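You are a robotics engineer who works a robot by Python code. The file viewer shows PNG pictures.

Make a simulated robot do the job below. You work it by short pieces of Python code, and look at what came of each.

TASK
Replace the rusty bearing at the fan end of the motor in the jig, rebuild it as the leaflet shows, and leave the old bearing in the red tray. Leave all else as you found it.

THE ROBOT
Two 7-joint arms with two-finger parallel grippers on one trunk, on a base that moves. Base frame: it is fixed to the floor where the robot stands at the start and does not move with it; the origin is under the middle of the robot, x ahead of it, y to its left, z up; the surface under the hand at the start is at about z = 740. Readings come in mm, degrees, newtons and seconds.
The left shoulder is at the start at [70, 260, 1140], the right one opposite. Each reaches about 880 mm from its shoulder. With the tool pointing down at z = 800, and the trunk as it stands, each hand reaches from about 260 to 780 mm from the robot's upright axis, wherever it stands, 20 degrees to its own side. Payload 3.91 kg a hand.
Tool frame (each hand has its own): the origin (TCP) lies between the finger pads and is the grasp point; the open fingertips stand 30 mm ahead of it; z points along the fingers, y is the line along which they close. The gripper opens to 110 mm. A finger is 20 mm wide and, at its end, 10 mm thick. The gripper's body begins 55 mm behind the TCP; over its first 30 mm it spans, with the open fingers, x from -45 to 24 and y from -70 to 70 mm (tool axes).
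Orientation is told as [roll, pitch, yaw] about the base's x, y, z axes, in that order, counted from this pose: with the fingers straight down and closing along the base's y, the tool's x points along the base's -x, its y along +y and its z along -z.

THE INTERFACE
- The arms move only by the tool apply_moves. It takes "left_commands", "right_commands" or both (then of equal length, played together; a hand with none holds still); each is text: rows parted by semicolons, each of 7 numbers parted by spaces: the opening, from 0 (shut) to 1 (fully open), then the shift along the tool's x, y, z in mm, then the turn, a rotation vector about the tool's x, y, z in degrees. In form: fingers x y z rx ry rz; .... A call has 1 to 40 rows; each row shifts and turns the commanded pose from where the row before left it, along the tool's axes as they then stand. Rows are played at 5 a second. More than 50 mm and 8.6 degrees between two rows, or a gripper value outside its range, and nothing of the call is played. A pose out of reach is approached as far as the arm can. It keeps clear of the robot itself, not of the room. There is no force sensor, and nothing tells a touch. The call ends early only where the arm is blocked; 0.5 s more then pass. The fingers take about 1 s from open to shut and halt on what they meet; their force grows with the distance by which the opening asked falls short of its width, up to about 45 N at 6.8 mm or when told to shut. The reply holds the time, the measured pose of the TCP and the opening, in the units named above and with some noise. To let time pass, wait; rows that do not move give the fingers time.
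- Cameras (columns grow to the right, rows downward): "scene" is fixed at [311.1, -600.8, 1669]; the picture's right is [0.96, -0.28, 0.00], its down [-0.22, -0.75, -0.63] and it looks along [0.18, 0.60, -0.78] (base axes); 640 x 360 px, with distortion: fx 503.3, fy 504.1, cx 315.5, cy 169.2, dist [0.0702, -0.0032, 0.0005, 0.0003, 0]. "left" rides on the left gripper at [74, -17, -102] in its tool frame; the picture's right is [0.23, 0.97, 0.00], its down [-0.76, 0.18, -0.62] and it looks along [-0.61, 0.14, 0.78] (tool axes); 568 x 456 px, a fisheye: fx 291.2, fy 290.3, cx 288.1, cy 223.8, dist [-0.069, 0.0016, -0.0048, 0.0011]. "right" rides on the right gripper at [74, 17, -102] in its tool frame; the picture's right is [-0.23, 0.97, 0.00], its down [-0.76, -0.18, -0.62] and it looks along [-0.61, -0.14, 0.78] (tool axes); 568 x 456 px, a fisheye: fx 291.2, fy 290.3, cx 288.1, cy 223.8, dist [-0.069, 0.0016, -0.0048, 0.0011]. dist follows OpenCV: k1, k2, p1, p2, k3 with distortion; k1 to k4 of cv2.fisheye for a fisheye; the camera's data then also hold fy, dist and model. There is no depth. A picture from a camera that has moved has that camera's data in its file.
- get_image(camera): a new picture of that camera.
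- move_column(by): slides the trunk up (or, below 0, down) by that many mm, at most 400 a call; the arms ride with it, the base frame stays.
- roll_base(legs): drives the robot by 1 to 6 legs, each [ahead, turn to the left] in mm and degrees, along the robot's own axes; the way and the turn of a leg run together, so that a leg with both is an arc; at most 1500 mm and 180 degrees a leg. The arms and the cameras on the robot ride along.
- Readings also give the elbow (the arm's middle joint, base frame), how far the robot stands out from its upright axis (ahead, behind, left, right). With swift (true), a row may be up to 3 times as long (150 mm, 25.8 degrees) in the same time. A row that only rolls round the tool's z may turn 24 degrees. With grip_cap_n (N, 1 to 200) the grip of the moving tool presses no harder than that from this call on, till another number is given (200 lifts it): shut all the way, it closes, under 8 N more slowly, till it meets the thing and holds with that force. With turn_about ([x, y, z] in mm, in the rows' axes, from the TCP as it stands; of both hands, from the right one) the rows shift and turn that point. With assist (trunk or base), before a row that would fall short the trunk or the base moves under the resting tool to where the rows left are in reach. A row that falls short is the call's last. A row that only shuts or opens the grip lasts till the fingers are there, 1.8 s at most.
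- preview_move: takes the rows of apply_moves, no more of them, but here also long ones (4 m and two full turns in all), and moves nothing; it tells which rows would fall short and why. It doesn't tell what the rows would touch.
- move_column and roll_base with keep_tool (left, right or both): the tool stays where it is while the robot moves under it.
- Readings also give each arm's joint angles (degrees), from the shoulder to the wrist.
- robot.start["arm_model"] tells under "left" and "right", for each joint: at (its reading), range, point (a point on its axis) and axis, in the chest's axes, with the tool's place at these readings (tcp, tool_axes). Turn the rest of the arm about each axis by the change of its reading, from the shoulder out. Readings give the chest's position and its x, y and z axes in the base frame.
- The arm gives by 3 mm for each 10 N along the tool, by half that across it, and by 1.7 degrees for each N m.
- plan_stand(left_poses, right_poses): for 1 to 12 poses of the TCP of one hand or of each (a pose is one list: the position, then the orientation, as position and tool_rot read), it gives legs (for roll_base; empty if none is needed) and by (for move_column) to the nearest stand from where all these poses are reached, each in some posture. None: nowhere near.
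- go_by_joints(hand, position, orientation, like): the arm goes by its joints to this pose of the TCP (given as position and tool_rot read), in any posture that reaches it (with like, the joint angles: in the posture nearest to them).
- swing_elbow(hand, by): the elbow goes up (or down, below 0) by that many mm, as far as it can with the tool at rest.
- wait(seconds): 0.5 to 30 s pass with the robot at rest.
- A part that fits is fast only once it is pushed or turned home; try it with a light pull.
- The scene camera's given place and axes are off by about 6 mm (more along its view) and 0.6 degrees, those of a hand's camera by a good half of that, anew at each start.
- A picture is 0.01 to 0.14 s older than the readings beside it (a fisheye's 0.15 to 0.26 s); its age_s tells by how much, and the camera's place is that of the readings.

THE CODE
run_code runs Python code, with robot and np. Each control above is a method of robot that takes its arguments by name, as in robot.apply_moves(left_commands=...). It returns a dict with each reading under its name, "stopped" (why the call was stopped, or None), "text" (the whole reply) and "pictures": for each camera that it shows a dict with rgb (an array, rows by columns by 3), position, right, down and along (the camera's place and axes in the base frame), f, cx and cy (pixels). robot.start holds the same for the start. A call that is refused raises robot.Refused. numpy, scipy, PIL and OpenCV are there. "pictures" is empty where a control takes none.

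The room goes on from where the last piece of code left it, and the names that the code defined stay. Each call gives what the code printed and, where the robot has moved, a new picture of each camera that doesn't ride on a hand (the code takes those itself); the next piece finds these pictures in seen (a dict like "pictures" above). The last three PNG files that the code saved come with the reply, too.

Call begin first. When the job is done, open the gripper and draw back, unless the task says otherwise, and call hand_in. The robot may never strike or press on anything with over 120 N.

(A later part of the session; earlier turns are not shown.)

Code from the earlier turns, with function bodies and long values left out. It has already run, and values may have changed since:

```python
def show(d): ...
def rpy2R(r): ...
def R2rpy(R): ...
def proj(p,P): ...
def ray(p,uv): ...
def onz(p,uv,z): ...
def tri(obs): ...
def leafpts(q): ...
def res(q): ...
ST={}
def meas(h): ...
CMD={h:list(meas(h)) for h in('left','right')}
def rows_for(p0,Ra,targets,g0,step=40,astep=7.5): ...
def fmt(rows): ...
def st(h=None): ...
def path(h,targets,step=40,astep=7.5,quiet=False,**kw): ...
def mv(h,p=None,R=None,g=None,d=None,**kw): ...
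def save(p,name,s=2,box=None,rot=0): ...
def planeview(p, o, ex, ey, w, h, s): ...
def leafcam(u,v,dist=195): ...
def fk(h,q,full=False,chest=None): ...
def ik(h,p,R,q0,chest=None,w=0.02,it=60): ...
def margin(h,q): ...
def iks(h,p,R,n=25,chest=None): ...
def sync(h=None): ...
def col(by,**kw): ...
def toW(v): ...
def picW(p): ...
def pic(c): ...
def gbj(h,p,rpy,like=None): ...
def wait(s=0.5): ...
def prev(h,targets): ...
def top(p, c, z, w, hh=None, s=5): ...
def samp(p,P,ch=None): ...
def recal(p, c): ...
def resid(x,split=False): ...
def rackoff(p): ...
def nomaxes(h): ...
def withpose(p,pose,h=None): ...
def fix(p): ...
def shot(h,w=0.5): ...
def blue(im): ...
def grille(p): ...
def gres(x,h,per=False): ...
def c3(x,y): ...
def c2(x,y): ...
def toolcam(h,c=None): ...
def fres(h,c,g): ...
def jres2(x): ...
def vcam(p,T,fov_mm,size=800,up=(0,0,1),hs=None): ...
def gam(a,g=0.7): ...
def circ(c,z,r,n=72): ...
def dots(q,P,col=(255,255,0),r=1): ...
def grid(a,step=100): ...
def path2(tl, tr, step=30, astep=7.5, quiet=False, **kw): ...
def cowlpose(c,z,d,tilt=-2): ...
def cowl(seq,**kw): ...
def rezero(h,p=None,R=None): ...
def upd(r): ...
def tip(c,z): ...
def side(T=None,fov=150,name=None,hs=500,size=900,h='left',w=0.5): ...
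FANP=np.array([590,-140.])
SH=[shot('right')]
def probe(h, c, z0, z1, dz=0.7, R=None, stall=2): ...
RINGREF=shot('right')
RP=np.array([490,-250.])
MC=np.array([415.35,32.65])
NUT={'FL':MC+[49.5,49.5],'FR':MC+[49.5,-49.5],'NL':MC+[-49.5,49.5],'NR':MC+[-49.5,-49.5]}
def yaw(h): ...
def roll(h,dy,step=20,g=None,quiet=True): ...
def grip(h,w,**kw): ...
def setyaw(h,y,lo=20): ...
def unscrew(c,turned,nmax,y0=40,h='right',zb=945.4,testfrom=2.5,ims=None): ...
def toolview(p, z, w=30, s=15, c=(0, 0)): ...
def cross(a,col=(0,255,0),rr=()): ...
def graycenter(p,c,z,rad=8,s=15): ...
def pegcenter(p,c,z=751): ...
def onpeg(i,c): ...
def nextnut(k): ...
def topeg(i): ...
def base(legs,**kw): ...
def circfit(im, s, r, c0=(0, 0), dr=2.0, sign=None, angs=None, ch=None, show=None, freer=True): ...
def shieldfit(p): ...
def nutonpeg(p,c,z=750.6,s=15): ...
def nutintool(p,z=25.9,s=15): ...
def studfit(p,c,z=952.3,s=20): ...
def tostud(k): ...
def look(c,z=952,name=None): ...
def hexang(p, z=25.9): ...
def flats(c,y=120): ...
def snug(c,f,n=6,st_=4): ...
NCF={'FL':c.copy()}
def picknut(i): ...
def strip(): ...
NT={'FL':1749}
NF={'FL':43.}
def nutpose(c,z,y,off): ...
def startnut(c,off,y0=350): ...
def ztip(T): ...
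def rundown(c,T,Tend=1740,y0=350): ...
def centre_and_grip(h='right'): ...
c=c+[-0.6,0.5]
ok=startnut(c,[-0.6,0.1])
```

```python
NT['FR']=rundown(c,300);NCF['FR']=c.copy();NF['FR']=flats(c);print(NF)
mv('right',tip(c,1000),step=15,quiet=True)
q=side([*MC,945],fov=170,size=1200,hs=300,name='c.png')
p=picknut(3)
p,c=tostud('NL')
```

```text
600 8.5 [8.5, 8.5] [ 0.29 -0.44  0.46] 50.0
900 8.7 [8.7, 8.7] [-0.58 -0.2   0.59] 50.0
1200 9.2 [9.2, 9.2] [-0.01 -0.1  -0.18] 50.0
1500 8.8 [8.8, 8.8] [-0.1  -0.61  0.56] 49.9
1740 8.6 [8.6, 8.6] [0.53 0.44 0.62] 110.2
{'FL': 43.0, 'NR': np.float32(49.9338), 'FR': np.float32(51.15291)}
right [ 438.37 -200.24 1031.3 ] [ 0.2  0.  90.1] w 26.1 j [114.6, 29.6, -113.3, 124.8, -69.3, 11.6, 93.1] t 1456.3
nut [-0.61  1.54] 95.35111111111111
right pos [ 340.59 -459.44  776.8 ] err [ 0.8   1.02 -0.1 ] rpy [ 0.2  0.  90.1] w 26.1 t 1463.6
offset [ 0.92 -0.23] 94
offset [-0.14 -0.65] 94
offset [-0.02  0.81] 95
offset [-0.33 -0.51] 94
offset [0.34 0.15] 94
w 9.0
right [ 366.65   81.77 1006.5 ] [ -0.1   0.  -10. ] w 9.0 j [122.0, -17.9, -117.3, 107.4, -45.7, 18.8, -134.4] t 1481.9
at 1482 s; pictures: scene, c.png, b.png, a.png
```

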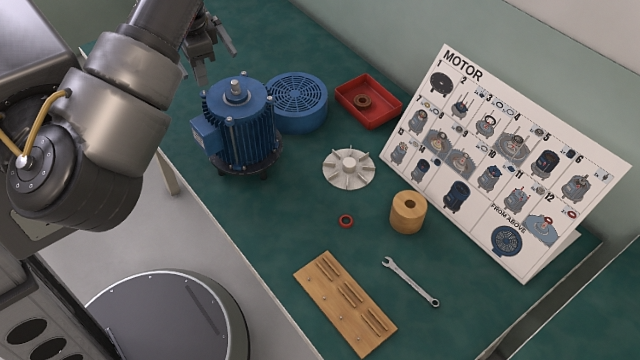

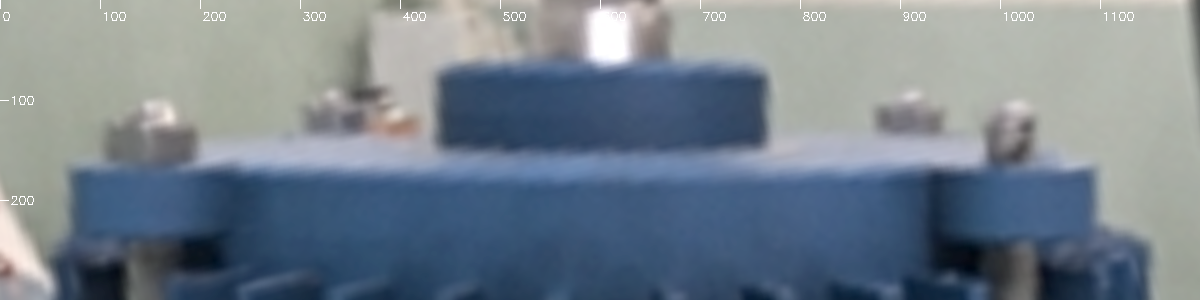

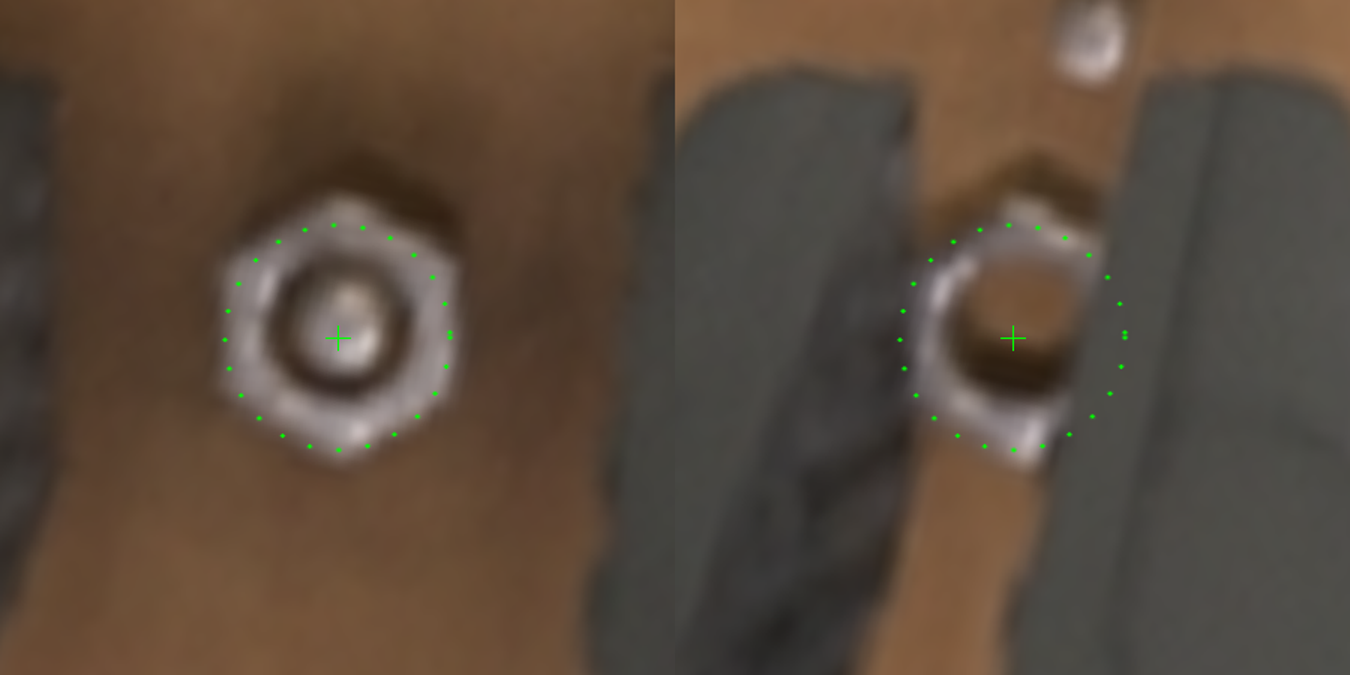

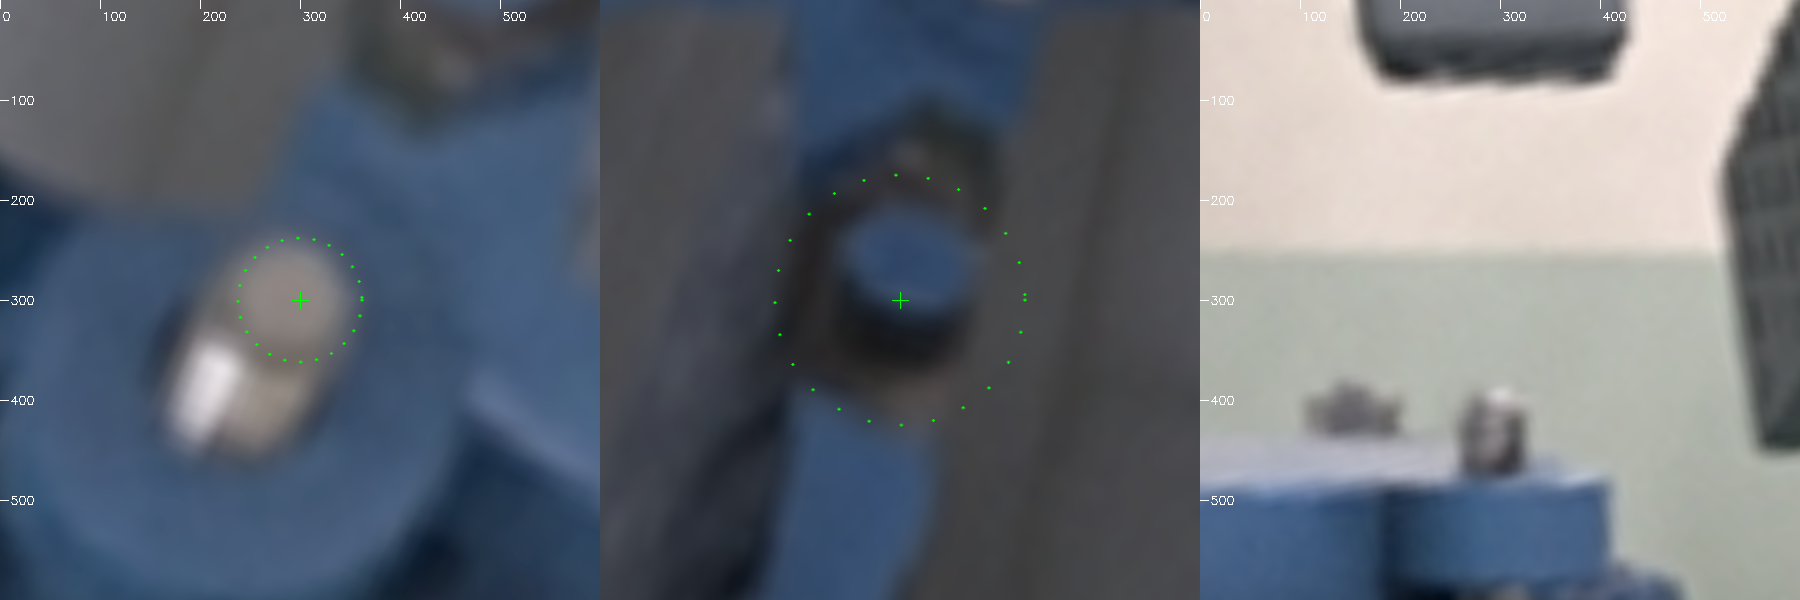

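```python
c=c+[0.0,0.5]
ok=startnut(c,[0.5,0.15]);print(ok)
if ok:
    NT['NL']=rundown(c,300);NCF['NL']=c.copy();NF['NL']=flats(c);print(NF)
    mv('right',tip(c,1000),step=15,quiet=True)
    q=side([*MC,945],fov=170,size=1200,hs=300,name='c.png')
```

```text
953 953.4 | 951.5 952.1 | 950 951.1 | 948.7 951.1 | right pos [365.81  83.18 978.7 ] err [-0.48  0.24  0.1 ] rpy [-0.1  0.2 50.1] w 9.0 t 1497.3
pull 948.7 948.8
True
600 9.0 [9.0, 9.0] [ 2.28  0.68 -0.14] 50.0
900 8.8 [8.8, 8.8] [-0.    0.08  1.59] 49.8
1200 9.2 [9.2, 9.2] [ 0.63 -0.49 -0.48] 50.1
1500 8.8 [8.8, 8.8] [-0.39 -0.09 -0.04] 49.8
1740 8.9 [8.9, 8.9] [ 0.24 -0.66 -0.18] 109.9
{'FL': 43.0, 'NR': np.float32(49.9338), 'FR': np.float32(51.15291), 'NL': np.float32(49.61519)}
at 1554 s; pictures: scene, a.png, c.png
```

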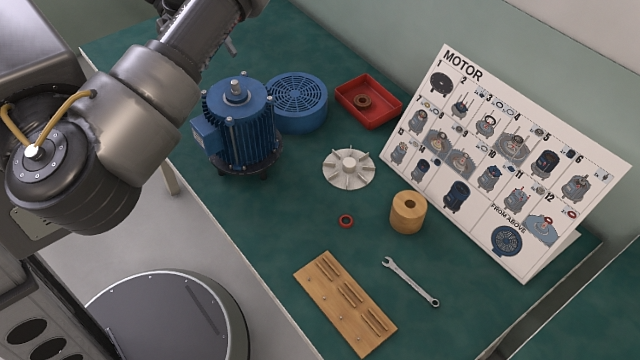

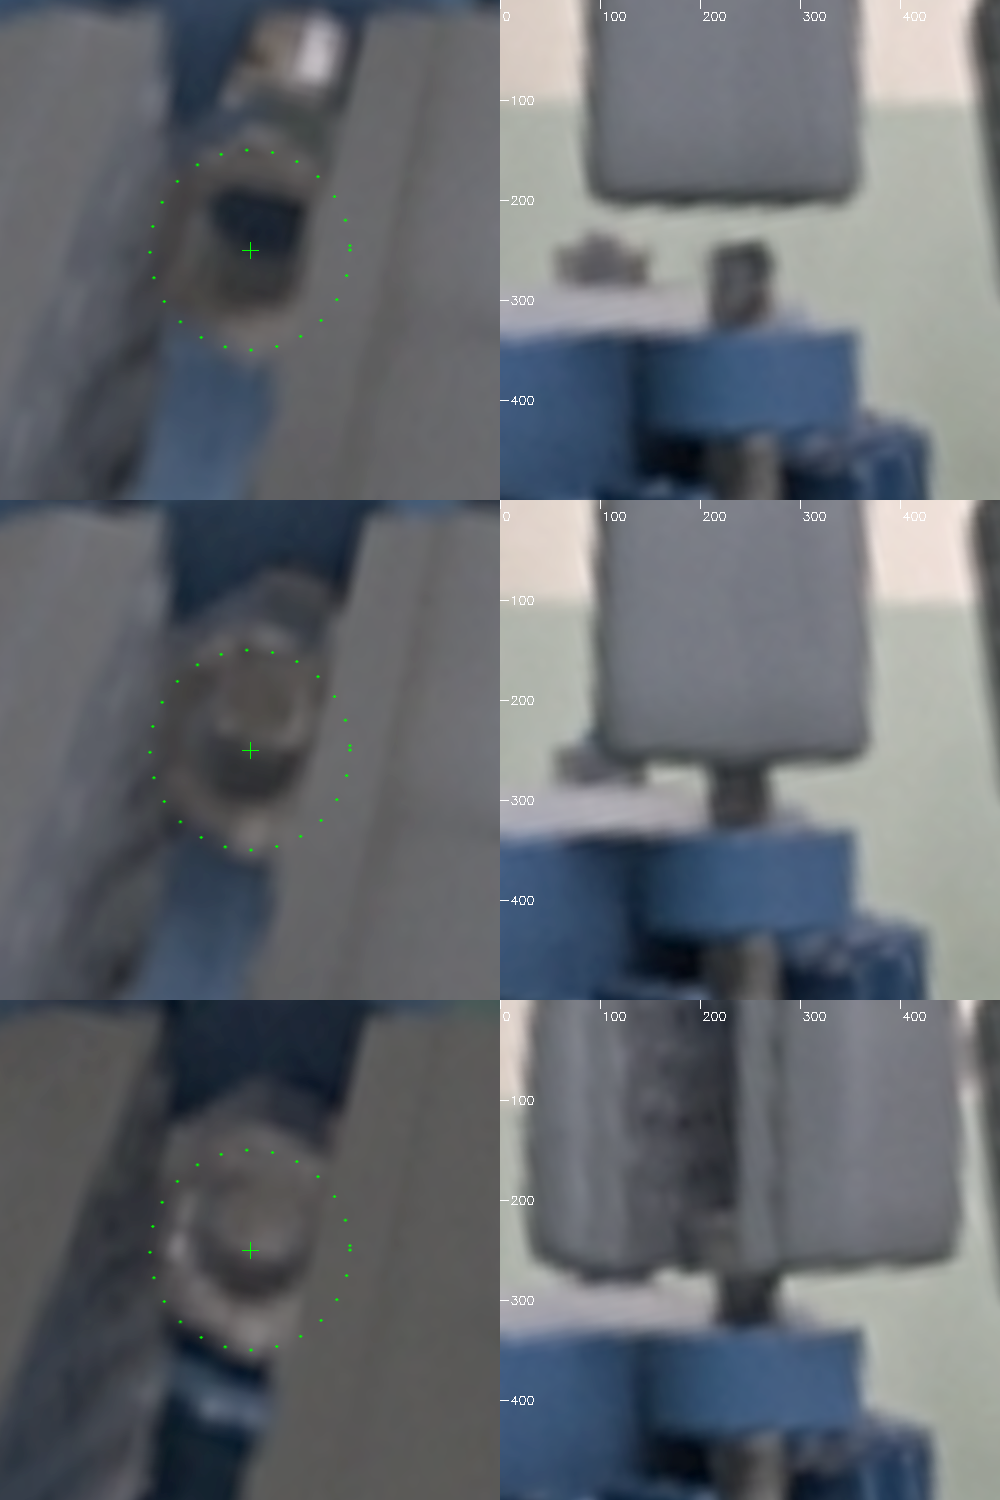

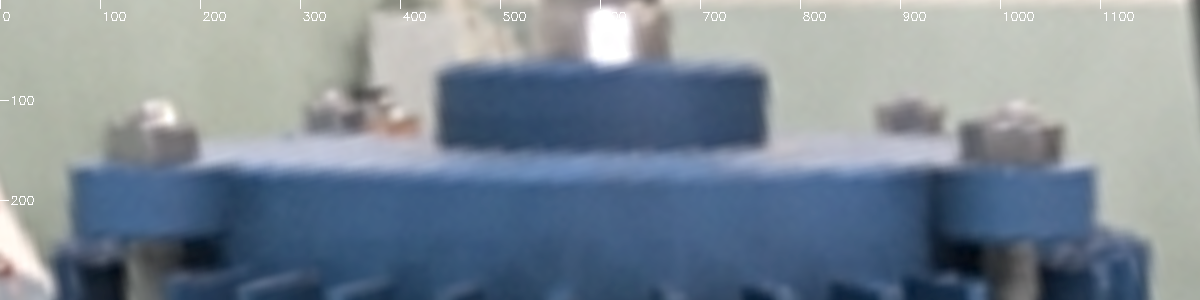

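```python
def turnnut(k,dT,stp=8):
    c=NCF[k]
    mv('right',tip(CMD['right'][0],1000),step=15,quiet=True);setyaw('right',120)
    mv('right',tip(c,1000),step=25,quiet=True,g=26/110);mv('right',tip(c,952),step=10,quiet=True);mv('right',tip(c,945.7),step=2,quiet=True)
    p=shot('right');f=(120-hexang(p))%60
    setyaw('right',180+f);w0=grip('right',0);done=0;ws=[]
    while done<dT-1e-6:
        d=min(stp,dT-done);roll('right',-d);done+=d;ws.append(float(ST['right_width']))
        if ws[-1]>max(w0,9.0)+0.75: break
    f2=flats(c);dd=(f-f2-(done-10)+30)%60-30+(done-10)
    NT[k]+=dd;NF[k]=f2
    print(k,'from',round(float(f),1),'hand',done,'nut',round(float(dd),1),'T',round(float(NT[k])),w0,ws)
for k in ['NL','FR','FL','NR']: turnnut(k,1800-NT[k])
mv('right',tip(CMD['right'][0],1000),step=15,quiet=True)
q=side([*MC,945],fov=170,size=1200,hs=300,name='c.png')
```

```text
NL from 50.9 hand 60 nut 62.0 T 1802 9.1 [9.1, 9.1, 9.1, 9.1, 9.1, 9.1, 9.1, 9.1]
FR from 51.7 hand 60 nut 59.9 T 1800 9.3 [9.2, 9.2, 9.2, 9.2, 9.2, 9.2, 9.2, 9.2]
FL from 42.2 hand 51 nut 51.0 T 1800 8.9 [8.9, 8.9, 8.9, 8.9, 8.9, 8.9, 8.9]
NR from 50.2 hand 60 nut 60.4 T 1800 8.7 [8.7, 8.7, 8.7, 8.7, 8.7, 8.7, 8.7, 8.7]
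at 1616 s; pictures: scene, c.png
```

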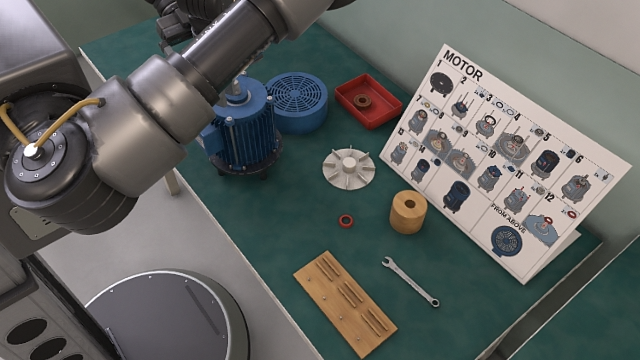

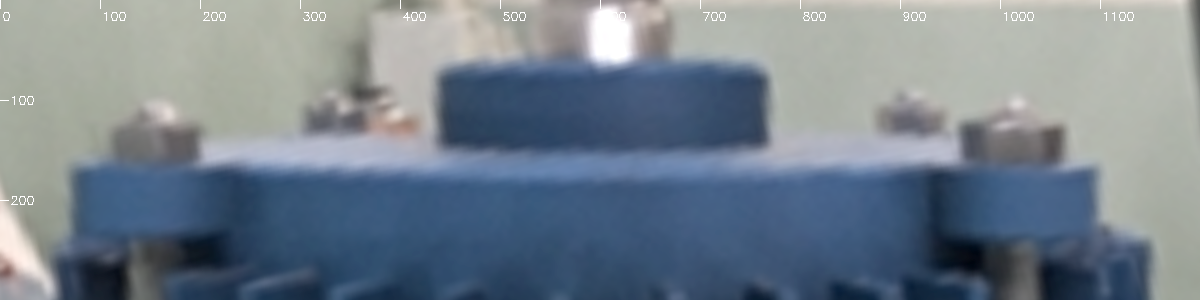

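```python
for k in ['NR','FL','FR','NL']: turnnut(k,30,5)
mv('right',tip(CMD['right'][0],1000),step=15,quiet=True)
q=side([*MC,945],fov=170,size=1200,hs=300,name='c.png')
```

```text
NR from 50.5 hand 30 nut 30.1 T 1830 8.8 [8.8, 8.8, 8.8, 8.8, 8.8, 8.8]
FL from 51.1 hand 30 nut 28.5 T 1828 9.0 [9.0, 9.0, 9.0, 9.0, 9.0, 9.0]
FR from 52.6 hand 30 nut 31.0 T 1831 8.9 [8.9, 8.9, 8.9, 8.9, 8.9, 8.9]
NL from 51.4 hand 30 nut 29.2 T 1831 9.0 [9.0, 9.0, 9.0, 9.0, 9.0, 9.0]
at 1675 s; pictures: scene, c.png
```

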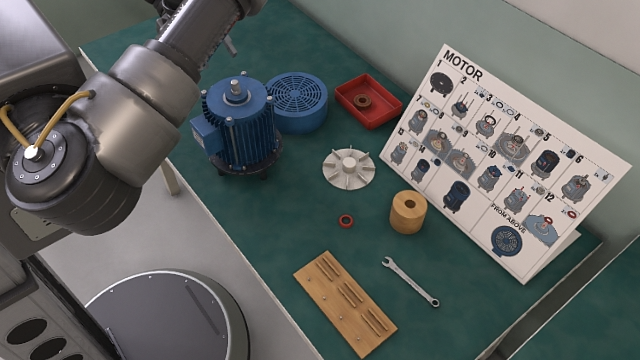

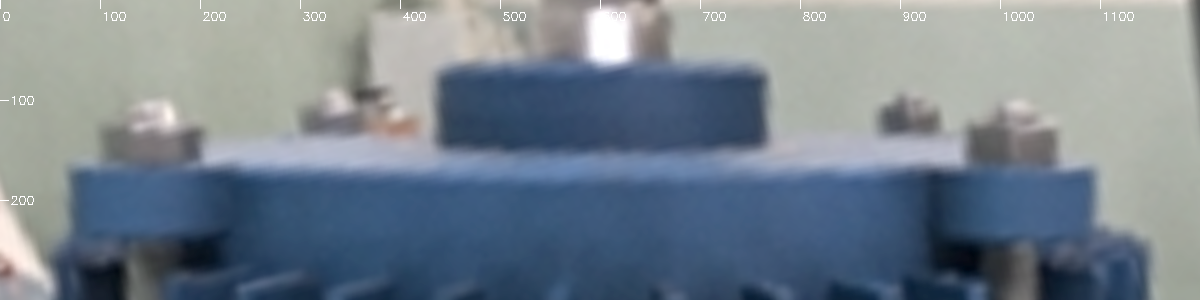

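```python
ims=[]
for order in (['NL','FR','FL','NR'],['NR','FL','FR','NL']):
    for k in order: turnnut(k,30,5)
    mv('right',tip(CMD['right'][0],1000),step=15,quiet=True)
    ims.append(side([*MC,945],fov=170,size=1200,hs=300)['rgb'])
save(np.vstack(ims),'c.png',1)
```

```text
NL from 21.6 hand 30 nut 28.2 T 1859 9.1 [9.1, 9.2, 9.2, 9.2, 9.2, 9.2]
FR from 22.3 hand 30 nut 26.4 T 1857 8.7 [8.7, 8.8, 8.8, 8.8, 8.8, 8.8]
FL from 21.6 hand 30 nut 28.1 T 1857 9.1 [9.1, 9.1, 9.2, 9.2, 9.2, 9.2]
NR from 19.7 hand 30 nut 28.4 T 1859 8.9 [8.9, 8.9, 8.9, 8.9, 8.9, 8.9]
NR from 52.2 hand 30 nut 24.0 T 1883 8.8 [8.8, 8.8, 8.8, 8.9, 8.8, 8.9]
FL from 53.4 hand 30 nut 24.7 T 1881 8.7 [8.8, 8.8, 8.8, 9.3, 9.2, 9.3]
FR from 54.2 hand 30 nut 20.1 T 1877 8.8 [8.9, 8.9, 8.9, 9.4, 9.4, 9.2]
NL from 54.2 hand 30 nut 23.4 T 1883 8.9 [9.0, 9.0, 9.0, 9.2, 9.2, 9.2]
at 1789 s; pictures: scene, c.png
```

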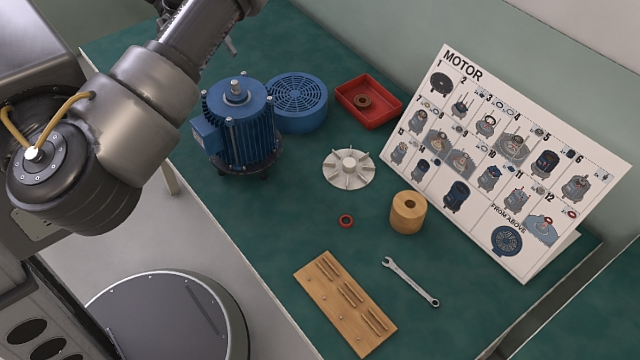

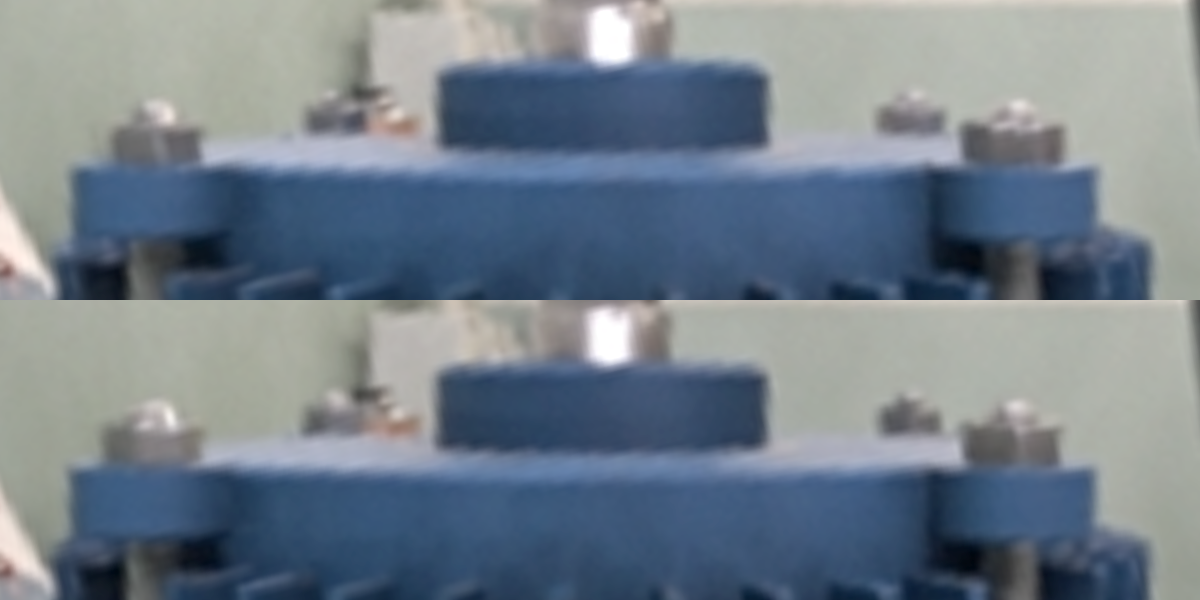

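```python
for k in ['NL','FR','FL','NR']: turnnut(k,30,5)
mv('right',tip(CMD['right'][0],1000),step=15,quiet=True)
q=side([*MC,950],fov=170,size=1200,hs=600,name='c.png')
mv('right',tip(MC,1000),[0,0,90],g=1)
p=shot('right');save(np.hstack([top(SH[0],MC,949,160,160,4),top(p,MC,949,160,160,4)]),'a.png',1)
```

```text
NL from 29.9 hand 30 nut 12.8 T 1896 8.9 [9.2, 9.2, 9.2, 9.3, 9.5, 9.8]
FR from 35.2 hand 30 nut 15.3 T 1893 9.2 [9.3, 9.0, 8.9, 9.0, 9.1, 9.5]
FL from 30.2 hand 30 nut 11.2 T 1892 8.7 [8.7, 8.7, 8.8, 9.1, 9.3, 9.8]
NR from 28.3 hand 30 nut 8.7 T 1892 9.1 [9.2, 9.1, 9.2, 9.4, 9.6, 9.7]
right pos [ 415.16   31.8  1031.4 ] err [-0.19 -0.85  1.4 ] rpy [ 0.1 -0.1 90.2] w 109.9 t 1847.4
at 1848 s; pictures: scene, c.png, a.png
```

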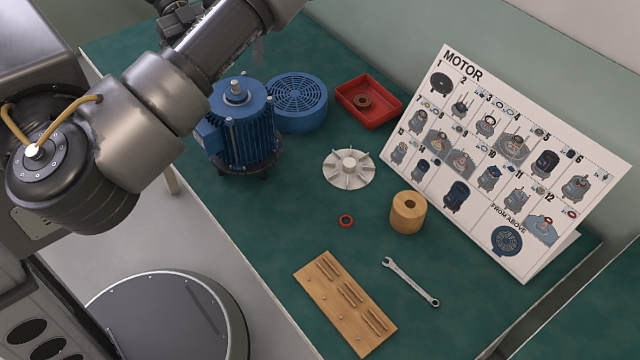

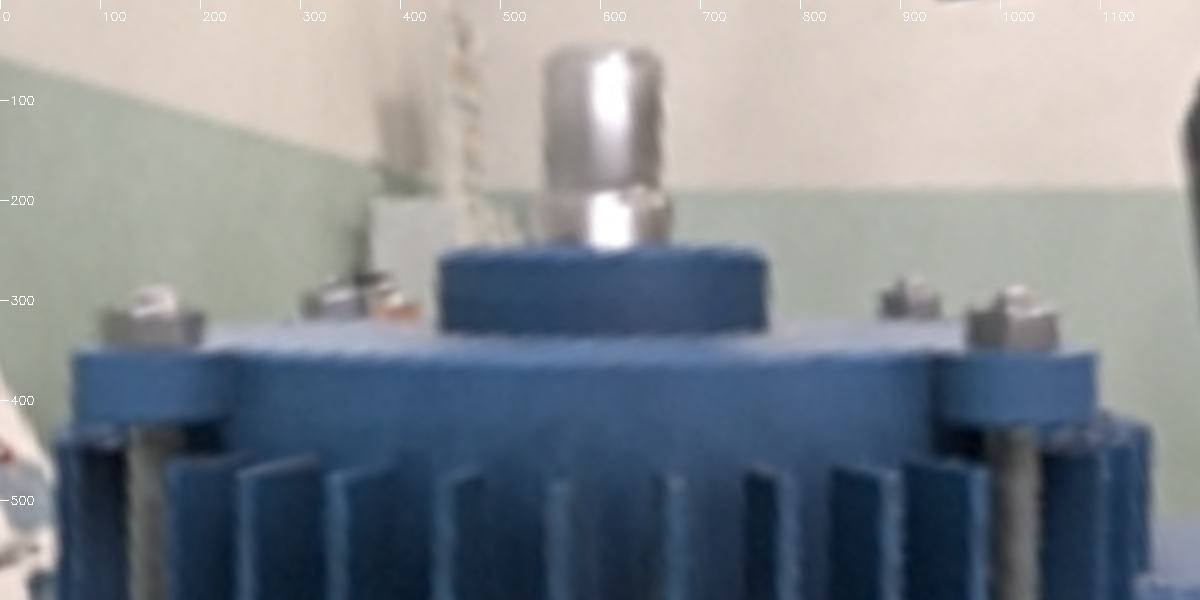

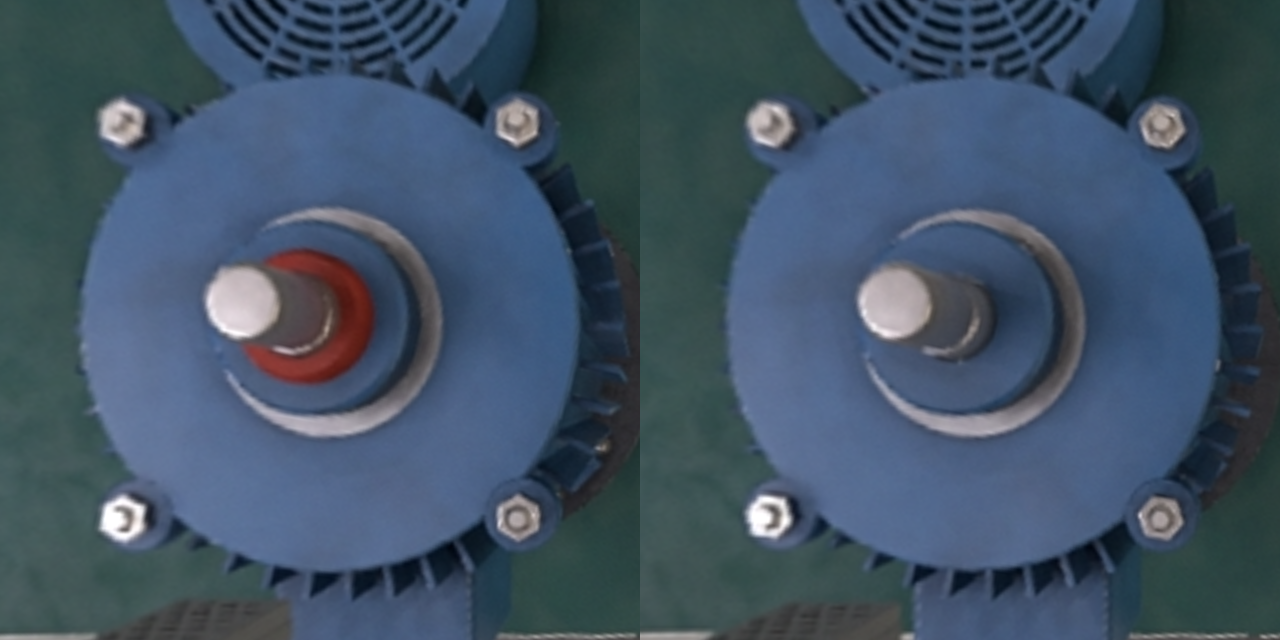

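```python
mv('right',tip([450,-200],1000),g=42/110,quiet=True);rezero('right');mv('right',tip(RP,900),quiet=True);mv('right',tip(RP,770),step=25,quiet=True);mv('right',tip(RP,764),step=3)
def redfit(im,s):
    sh=cross(gam(im,0.8));cc,r=circfit(im,s,10.2,dr=2.5,sign=1,show=sh,ch=lambda f:f[...,0]-f[...,1],angs=None);return cc,r,sh
p=shot('right');cc,r,a=redfit(top(p,RP,746.3,50,50,12),12);print(cc,r)
c=RP+[-cc[1],-cc[0]]
z=probe('right',c,743,739,dz=0.8)
mv('right',tip(c,740.4),quiet=True)
p=shot('right');b=cross(gam(toolview(p,24,50,12),0.8),rr=[122,168])
save(np.hstack([a,b,cross(gam(toolview(RINGREF,24,50,12),0.8),rr=[122,168])]),'a.png',1)
```

```text
right [ 450.8  -200.64 1030.9 ] [-0.1 -0.2 90. ] w 41.4 j [115.3, 29.2, -114.9, 122.4, -68.0, 12.2, 90.9] t 1850.2
right pos [ 490.84 -250.26  793.9 ] err [ 0.84 -0.26 -0.1 ] rpy [-0.1  0.1 90.1] w 41.4 t 1854.1
[0.09 1.25] 9.92306970085761
[(742.2, np.float64(741.7)), (741.4, np.float64(741.8)), (740.6, np.float64(740.4)), (739.8, np.float64(740.2)), (739.0, np.float64(740.2))]
at 1861 s; pictures: scene, a.png
```

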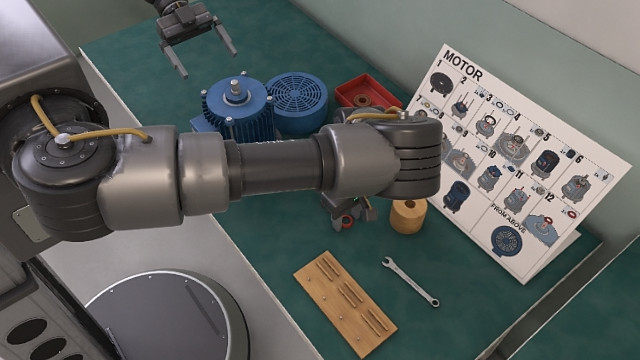

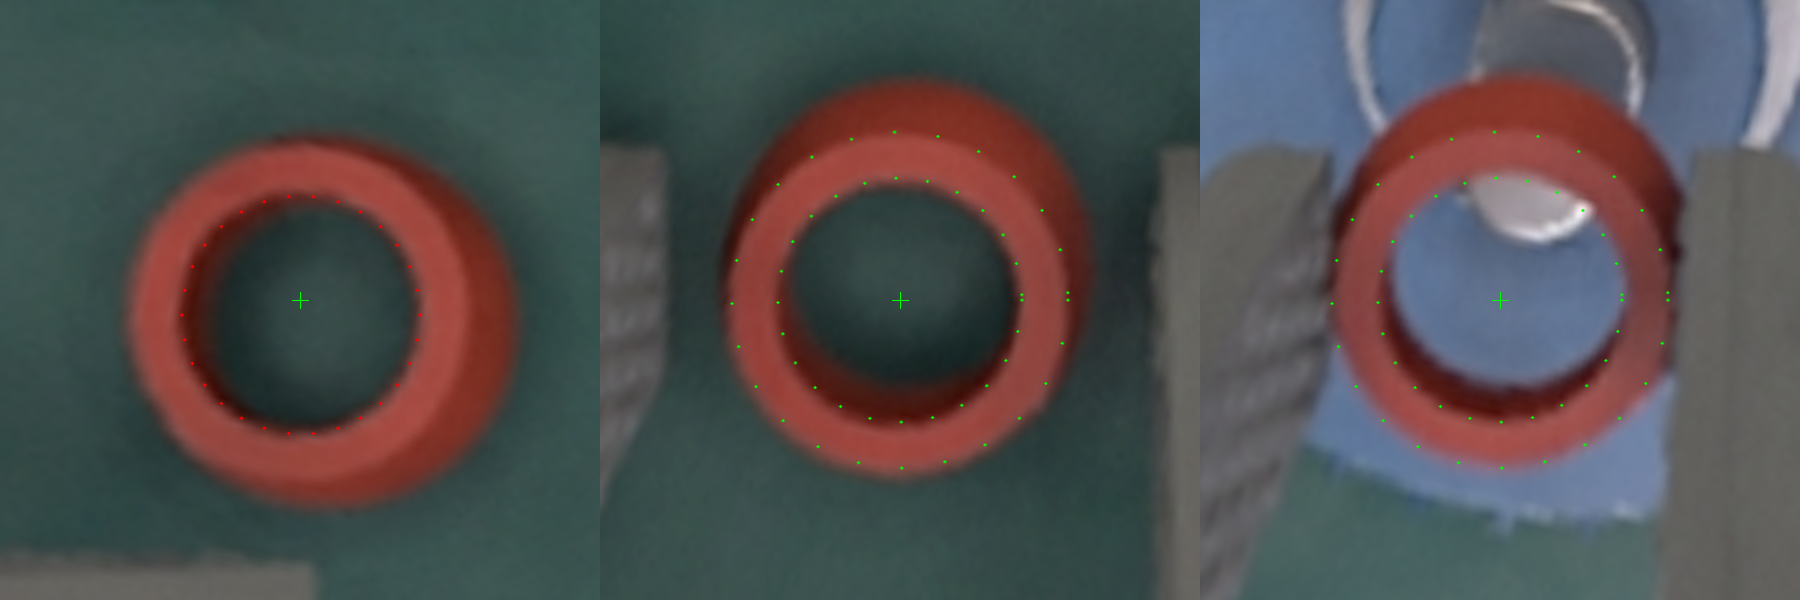

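```python
mv('right',tip(c,740.9),quiet=True);print(grip('right',0,grip_cap_n=25))
mv('right',tip(c,780),step=8,quiet=True);mv('right',tip(c,900),step=30,quiet=True);mv('right',tip([450,-200],1005),step=30,quiet=True)
mv('right',tip([415.4,70],1005),step=25,quiet=True);mv('right',tip([415.4,70],1000),step=2)
p=shot('right');im=top(p,MC,985.2,40,40,15)
cc,r,b=redfit(toolview(p,24.4,40,15),15);print(cc,r)
save(np.hstack([grid(cross(gam(im,0.8),rr=[105])),b]),'a.png',1)
```

```text
29.9
right pos [ 417.67   69.64 1028.8 ] err [ 2.27 -0.36 -1.2 ] rpy [-0.   0.1 90.1] w 30.0 t 1870.8
[ 0.6  -0.96] 8.987611427836233
at 1871 s; pictures: scene, a.png
```

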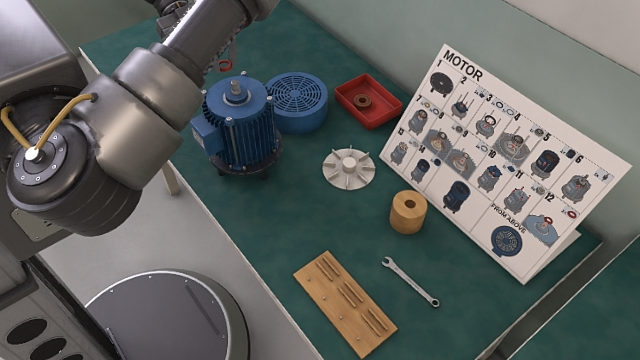

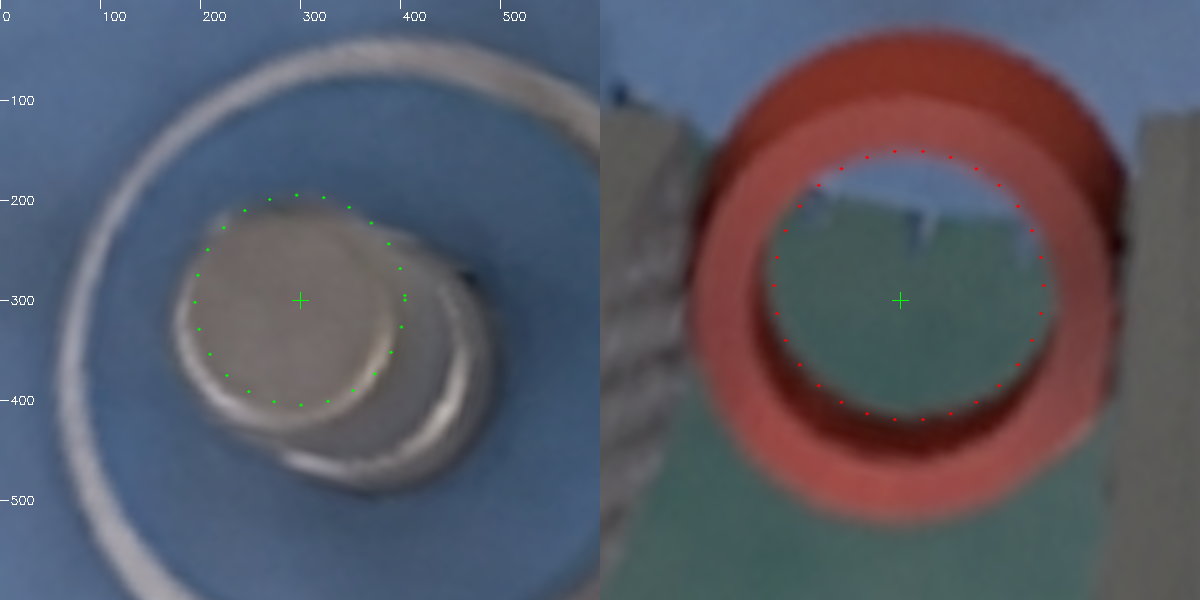

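```python
c=np.array([415.1,32.6])
mv('right',tip(c,1000),step=12,quiet=True);mv('right',tip(c,989),step=3)
a=side([*MC,982],fov=60,size=600,hs=400)['rgb']
mv('right',tip(c,979.7),step=2)
p=shot('right');b=side([*MC,982],fov=60,size=600,hs=400,w=0)['rgb']
save(np.hstack([cross(gam(toolview(p,24.4,40,20,c=(-0.6,0.27)),0.8),rr=[140,205]),grid(np.vstack([a,b]))]),'a.png',1)
```

```text
right pos [ 416.56   31.25 1019.2 ] err [ 1.46 -1.35  0.2 ] rpy [-0.   0.1 90.1] w 30.0 t 1873.7
right pos [ 415.46   30.93 1007.7 ] err [ 0.36 -1.67 -2.  ] rpy [-0.   0.1 90.1] w 30.0 t 1875.5
at 1876 s; pictures: scene, a.png
```

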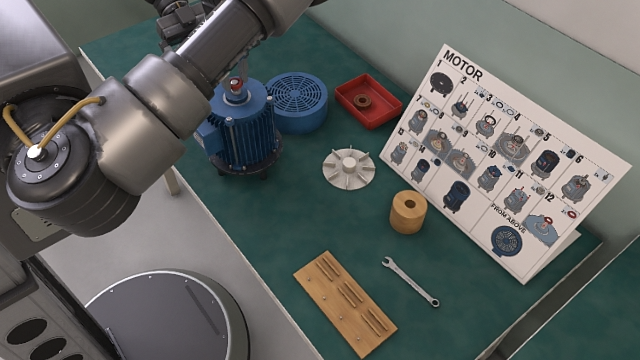

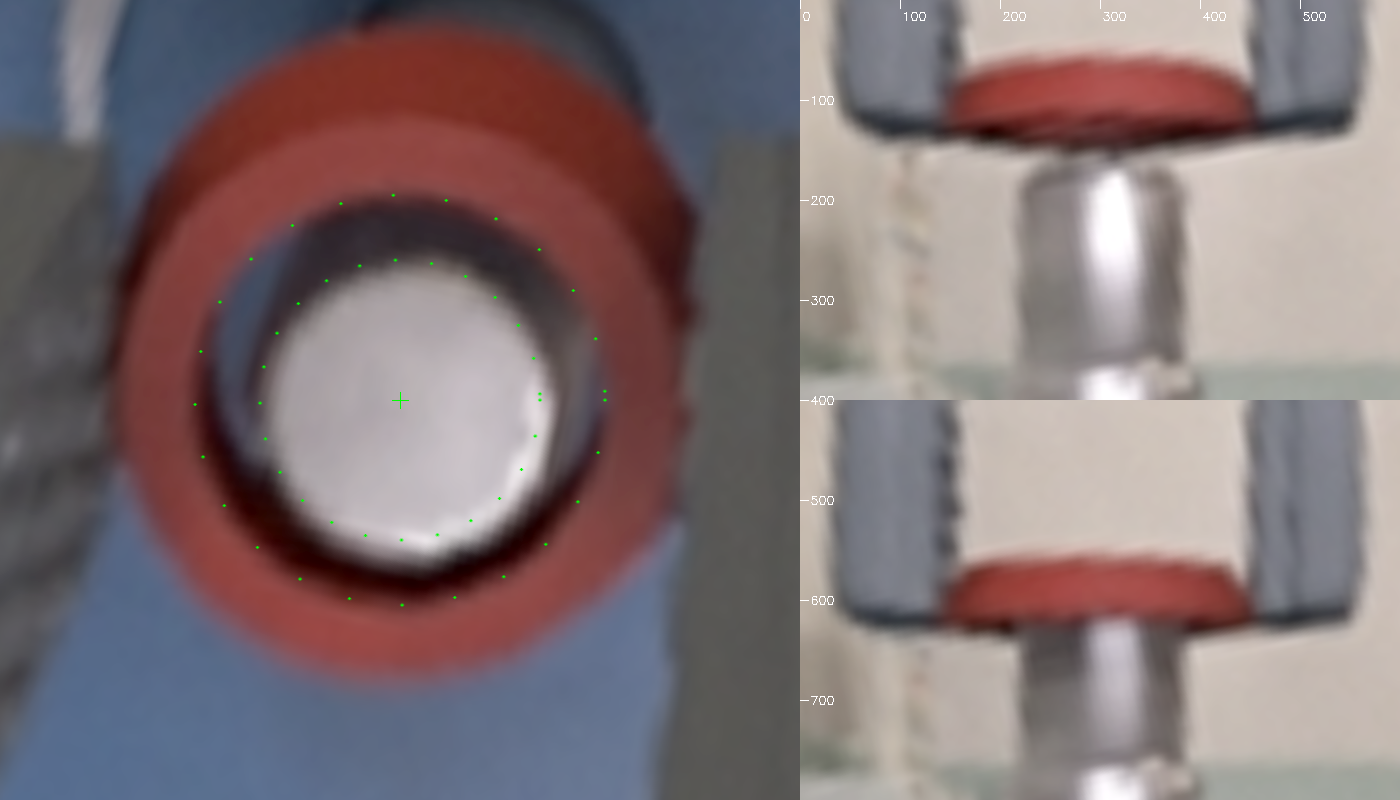

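```python
c=c+[-0.45,0.45]
ims=[]
for z in [972,967,964.5,962,959.5,957.5,956,954.5,953]:
    mv('right',tip(c,z),step=2);wait(0.5)
    if z in(962,953): ims.append(side([*MC,962],fov=90,size=900,hs=400,w=0)['rgb'])
    if meas('right')[0][2]-CMD['right'][0][2]>2.8 and z>956: print('caught');break
save(np.vstack(ims),'a.png',1)
```

```text
right pos [ 415.62   32.7  1000.7 ] err [ 0.97 -0.35 -1.3 ] rpy [-0.   0.1 90.1] w 30.0 t 1877.2
right pos [415.12  32.79 995.7 ] err [ 0.47 -0.26 -1.3 ] rpy [-0.   0.1 90.1] w 30.0 t 1878.7
right pos [415.97  33.85 994.6 ] err [1.32 0.8  0.1 ] rpy [-0.   0.1 90.1] w 30.0 t 1879.8
right pos [415.49  32.1  993.2 ] err [ 0.84 -0.95  1.2 ] rpy [-0.   0.1 90.1] w 30.0 t 1880.9
right pos [415.29  32.94 990.2 ] err [ 0.64 -0.11  0.7 ] rpy [-0.   0.1 90.1] w 30.0 t 1882.0
right pos [413.95  32.82 986.4 ] err [-0.7  -0.23 -1.1 ] rpy [-0.   0.1 90.1] w 30.0 t 1883.1
right pos [413.99  32.91 986.4 ] err [-0.66 -0.14  0.4 ] rpy [-0.   0.1 90.1] w 30.0 t 1884.3
right pos [413.99  32.91 986.4 ] err [-0.66 -0.14  1.9 ] rpy [-0.   0.1 90.1] w 30.0 t 1885.2
right pos [413.99  32.91 986.4 ] err [-0.66 -0.14  3.4 ] rpy [-0.   0.1 90.1] w 30.0 t 1886.1
at 1887 s; pictures: scene, a.png
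```

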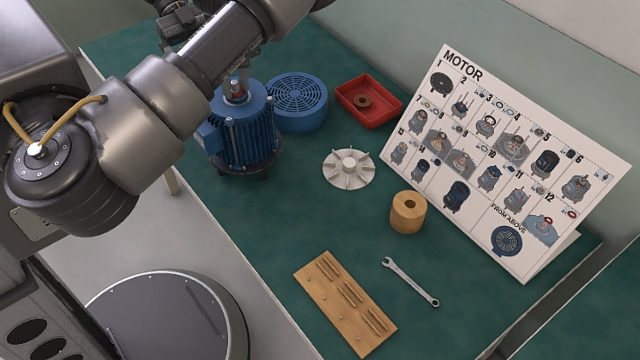

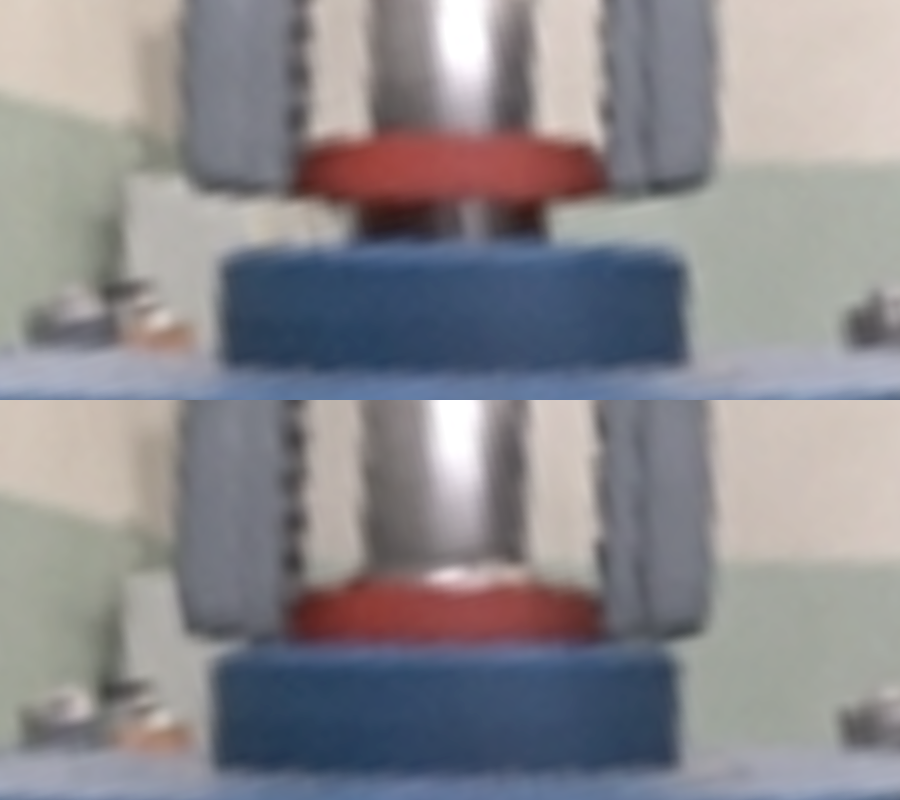

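```python
mv('right',tip(c,956.6),quiet=True);wait(0.5);grip('right',40,grip_cap_n=200);mv('right',tip(c,1005),step=10,quiet=True)
MCR=c.copy()
a=side([*MC,990],fov=150,hs=700)['rgb'][300:]
mv('right',tip(FANP,1005),[0,0,112.5],g=44/110,quiet=True);mv('right',tip(FANP,795),step=30,quiet=True);mv('right',tip(FANP,789),step=3)
p=shot('right');im=top(p,FANP,766.2,60,60,15);sh=cross(gam(im,0.8),rr=[240])
save(np.vstack([a,grid(sh)]),'a.png',1)
```

```text
right pos [ 591.8  -139.23  819.2 ] err [1.8  0.77 0.2 ] rpy [  0.   -0.2 112.3] w 43.5 t 1895.0
at 1895 s; pictures: scene, a.png
```

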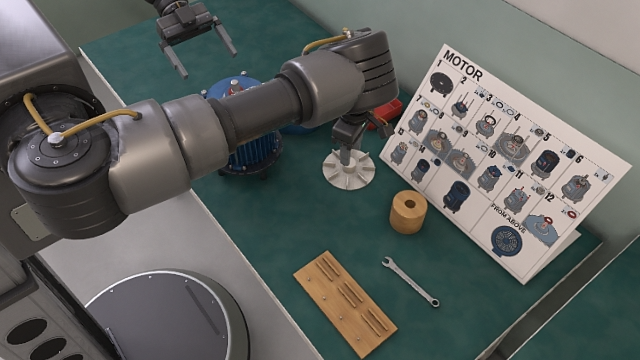

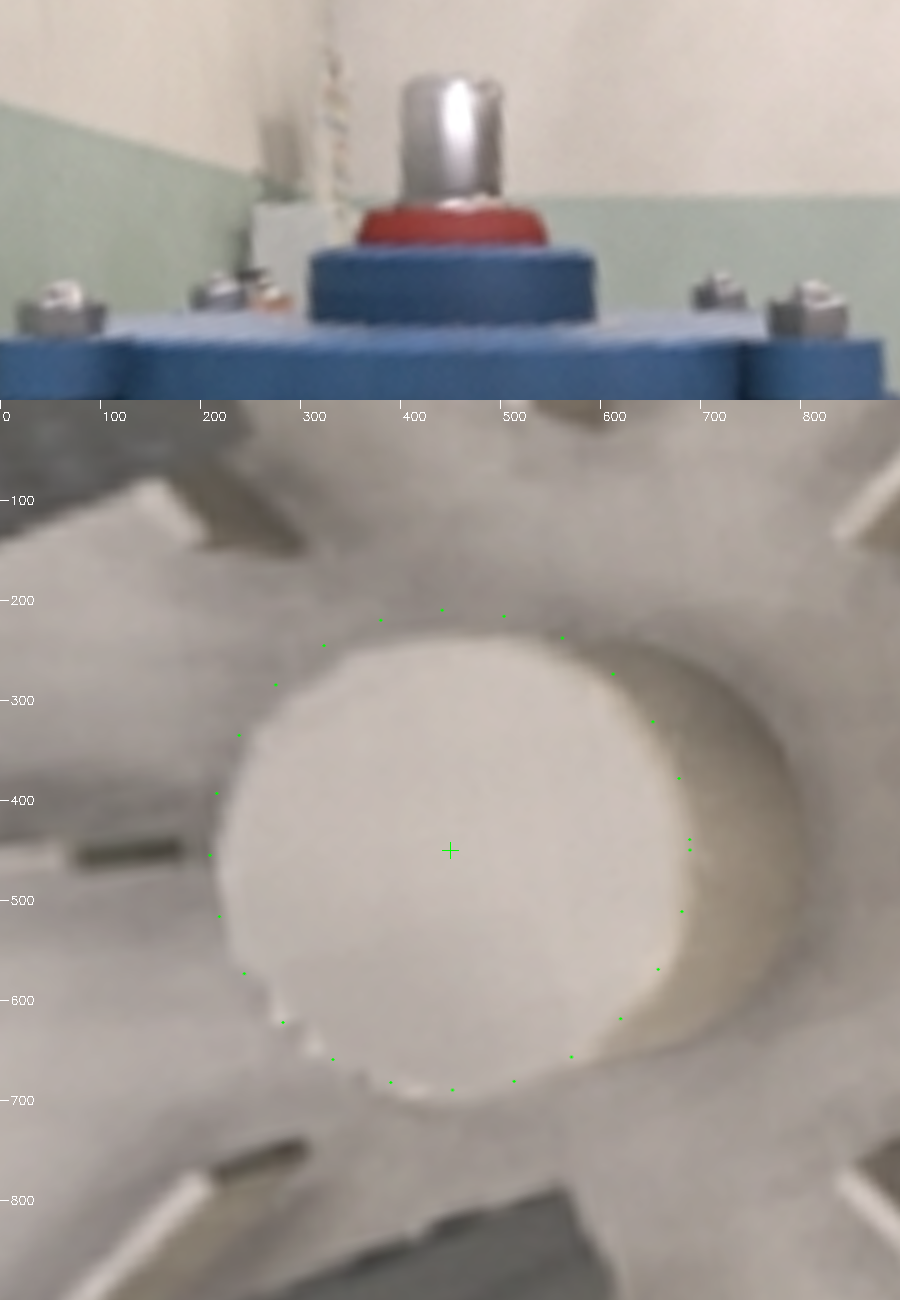

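```python
c=FANP+[-1.2,-0.3]
mv('right',tip(c,748.3),step=6);print(grip('right',0))
mv('right',tip(c,790),step=8,quiet=True);mv('right',tip([560,-140],1020),step=30,quiet=True);mv('right',tip(MCR,1020),step=20,quiet=True)
c=np.array([415.0,32.7])
mv('right',tip(c,1002),step=4,quiet=True);mv('right',tip(c,998),step=2)
p=shot('right')
a=cross(gam(toolview(p,12.2,50,12),0.8),rr=[190])
n=[]
for k in['FR','NR']:
    cc,A=graycenter(p,NUT[k],949.1,rad=7);print(k,cc-NUT[k],A);n.append(cross(top(p,cc,949.1,30,30,10),rr=[50]))
q=side([*MC,985],fov=140,size=1400,hs=500,w=0)
im=np.hstack([a,np.vstack(n),np.zeros((600,500,3),np.uint8)])
save(np.vstack([grid(im),grid(q['rgb'])]),'a.png',1)
```

```text
right pos [ 589.52 -140.91  778.8 ] err [ 0.72 -0.61  0.5 ] rpy [  0.   -0.1 112.3] w 43.5 t 1897.2
30.8
right pos [ 414.49   32.82 1028.6 ] err [-0.51  0.12  0.6 ] rpy [  0.   -0.1 112.3] w 30.8 t 1906.9
FR [-0.74  1.09] 100.16888888888889
NR [0.9  1.51] 122.83999999999999
at 1907 s; pictures: scene, a.png
```

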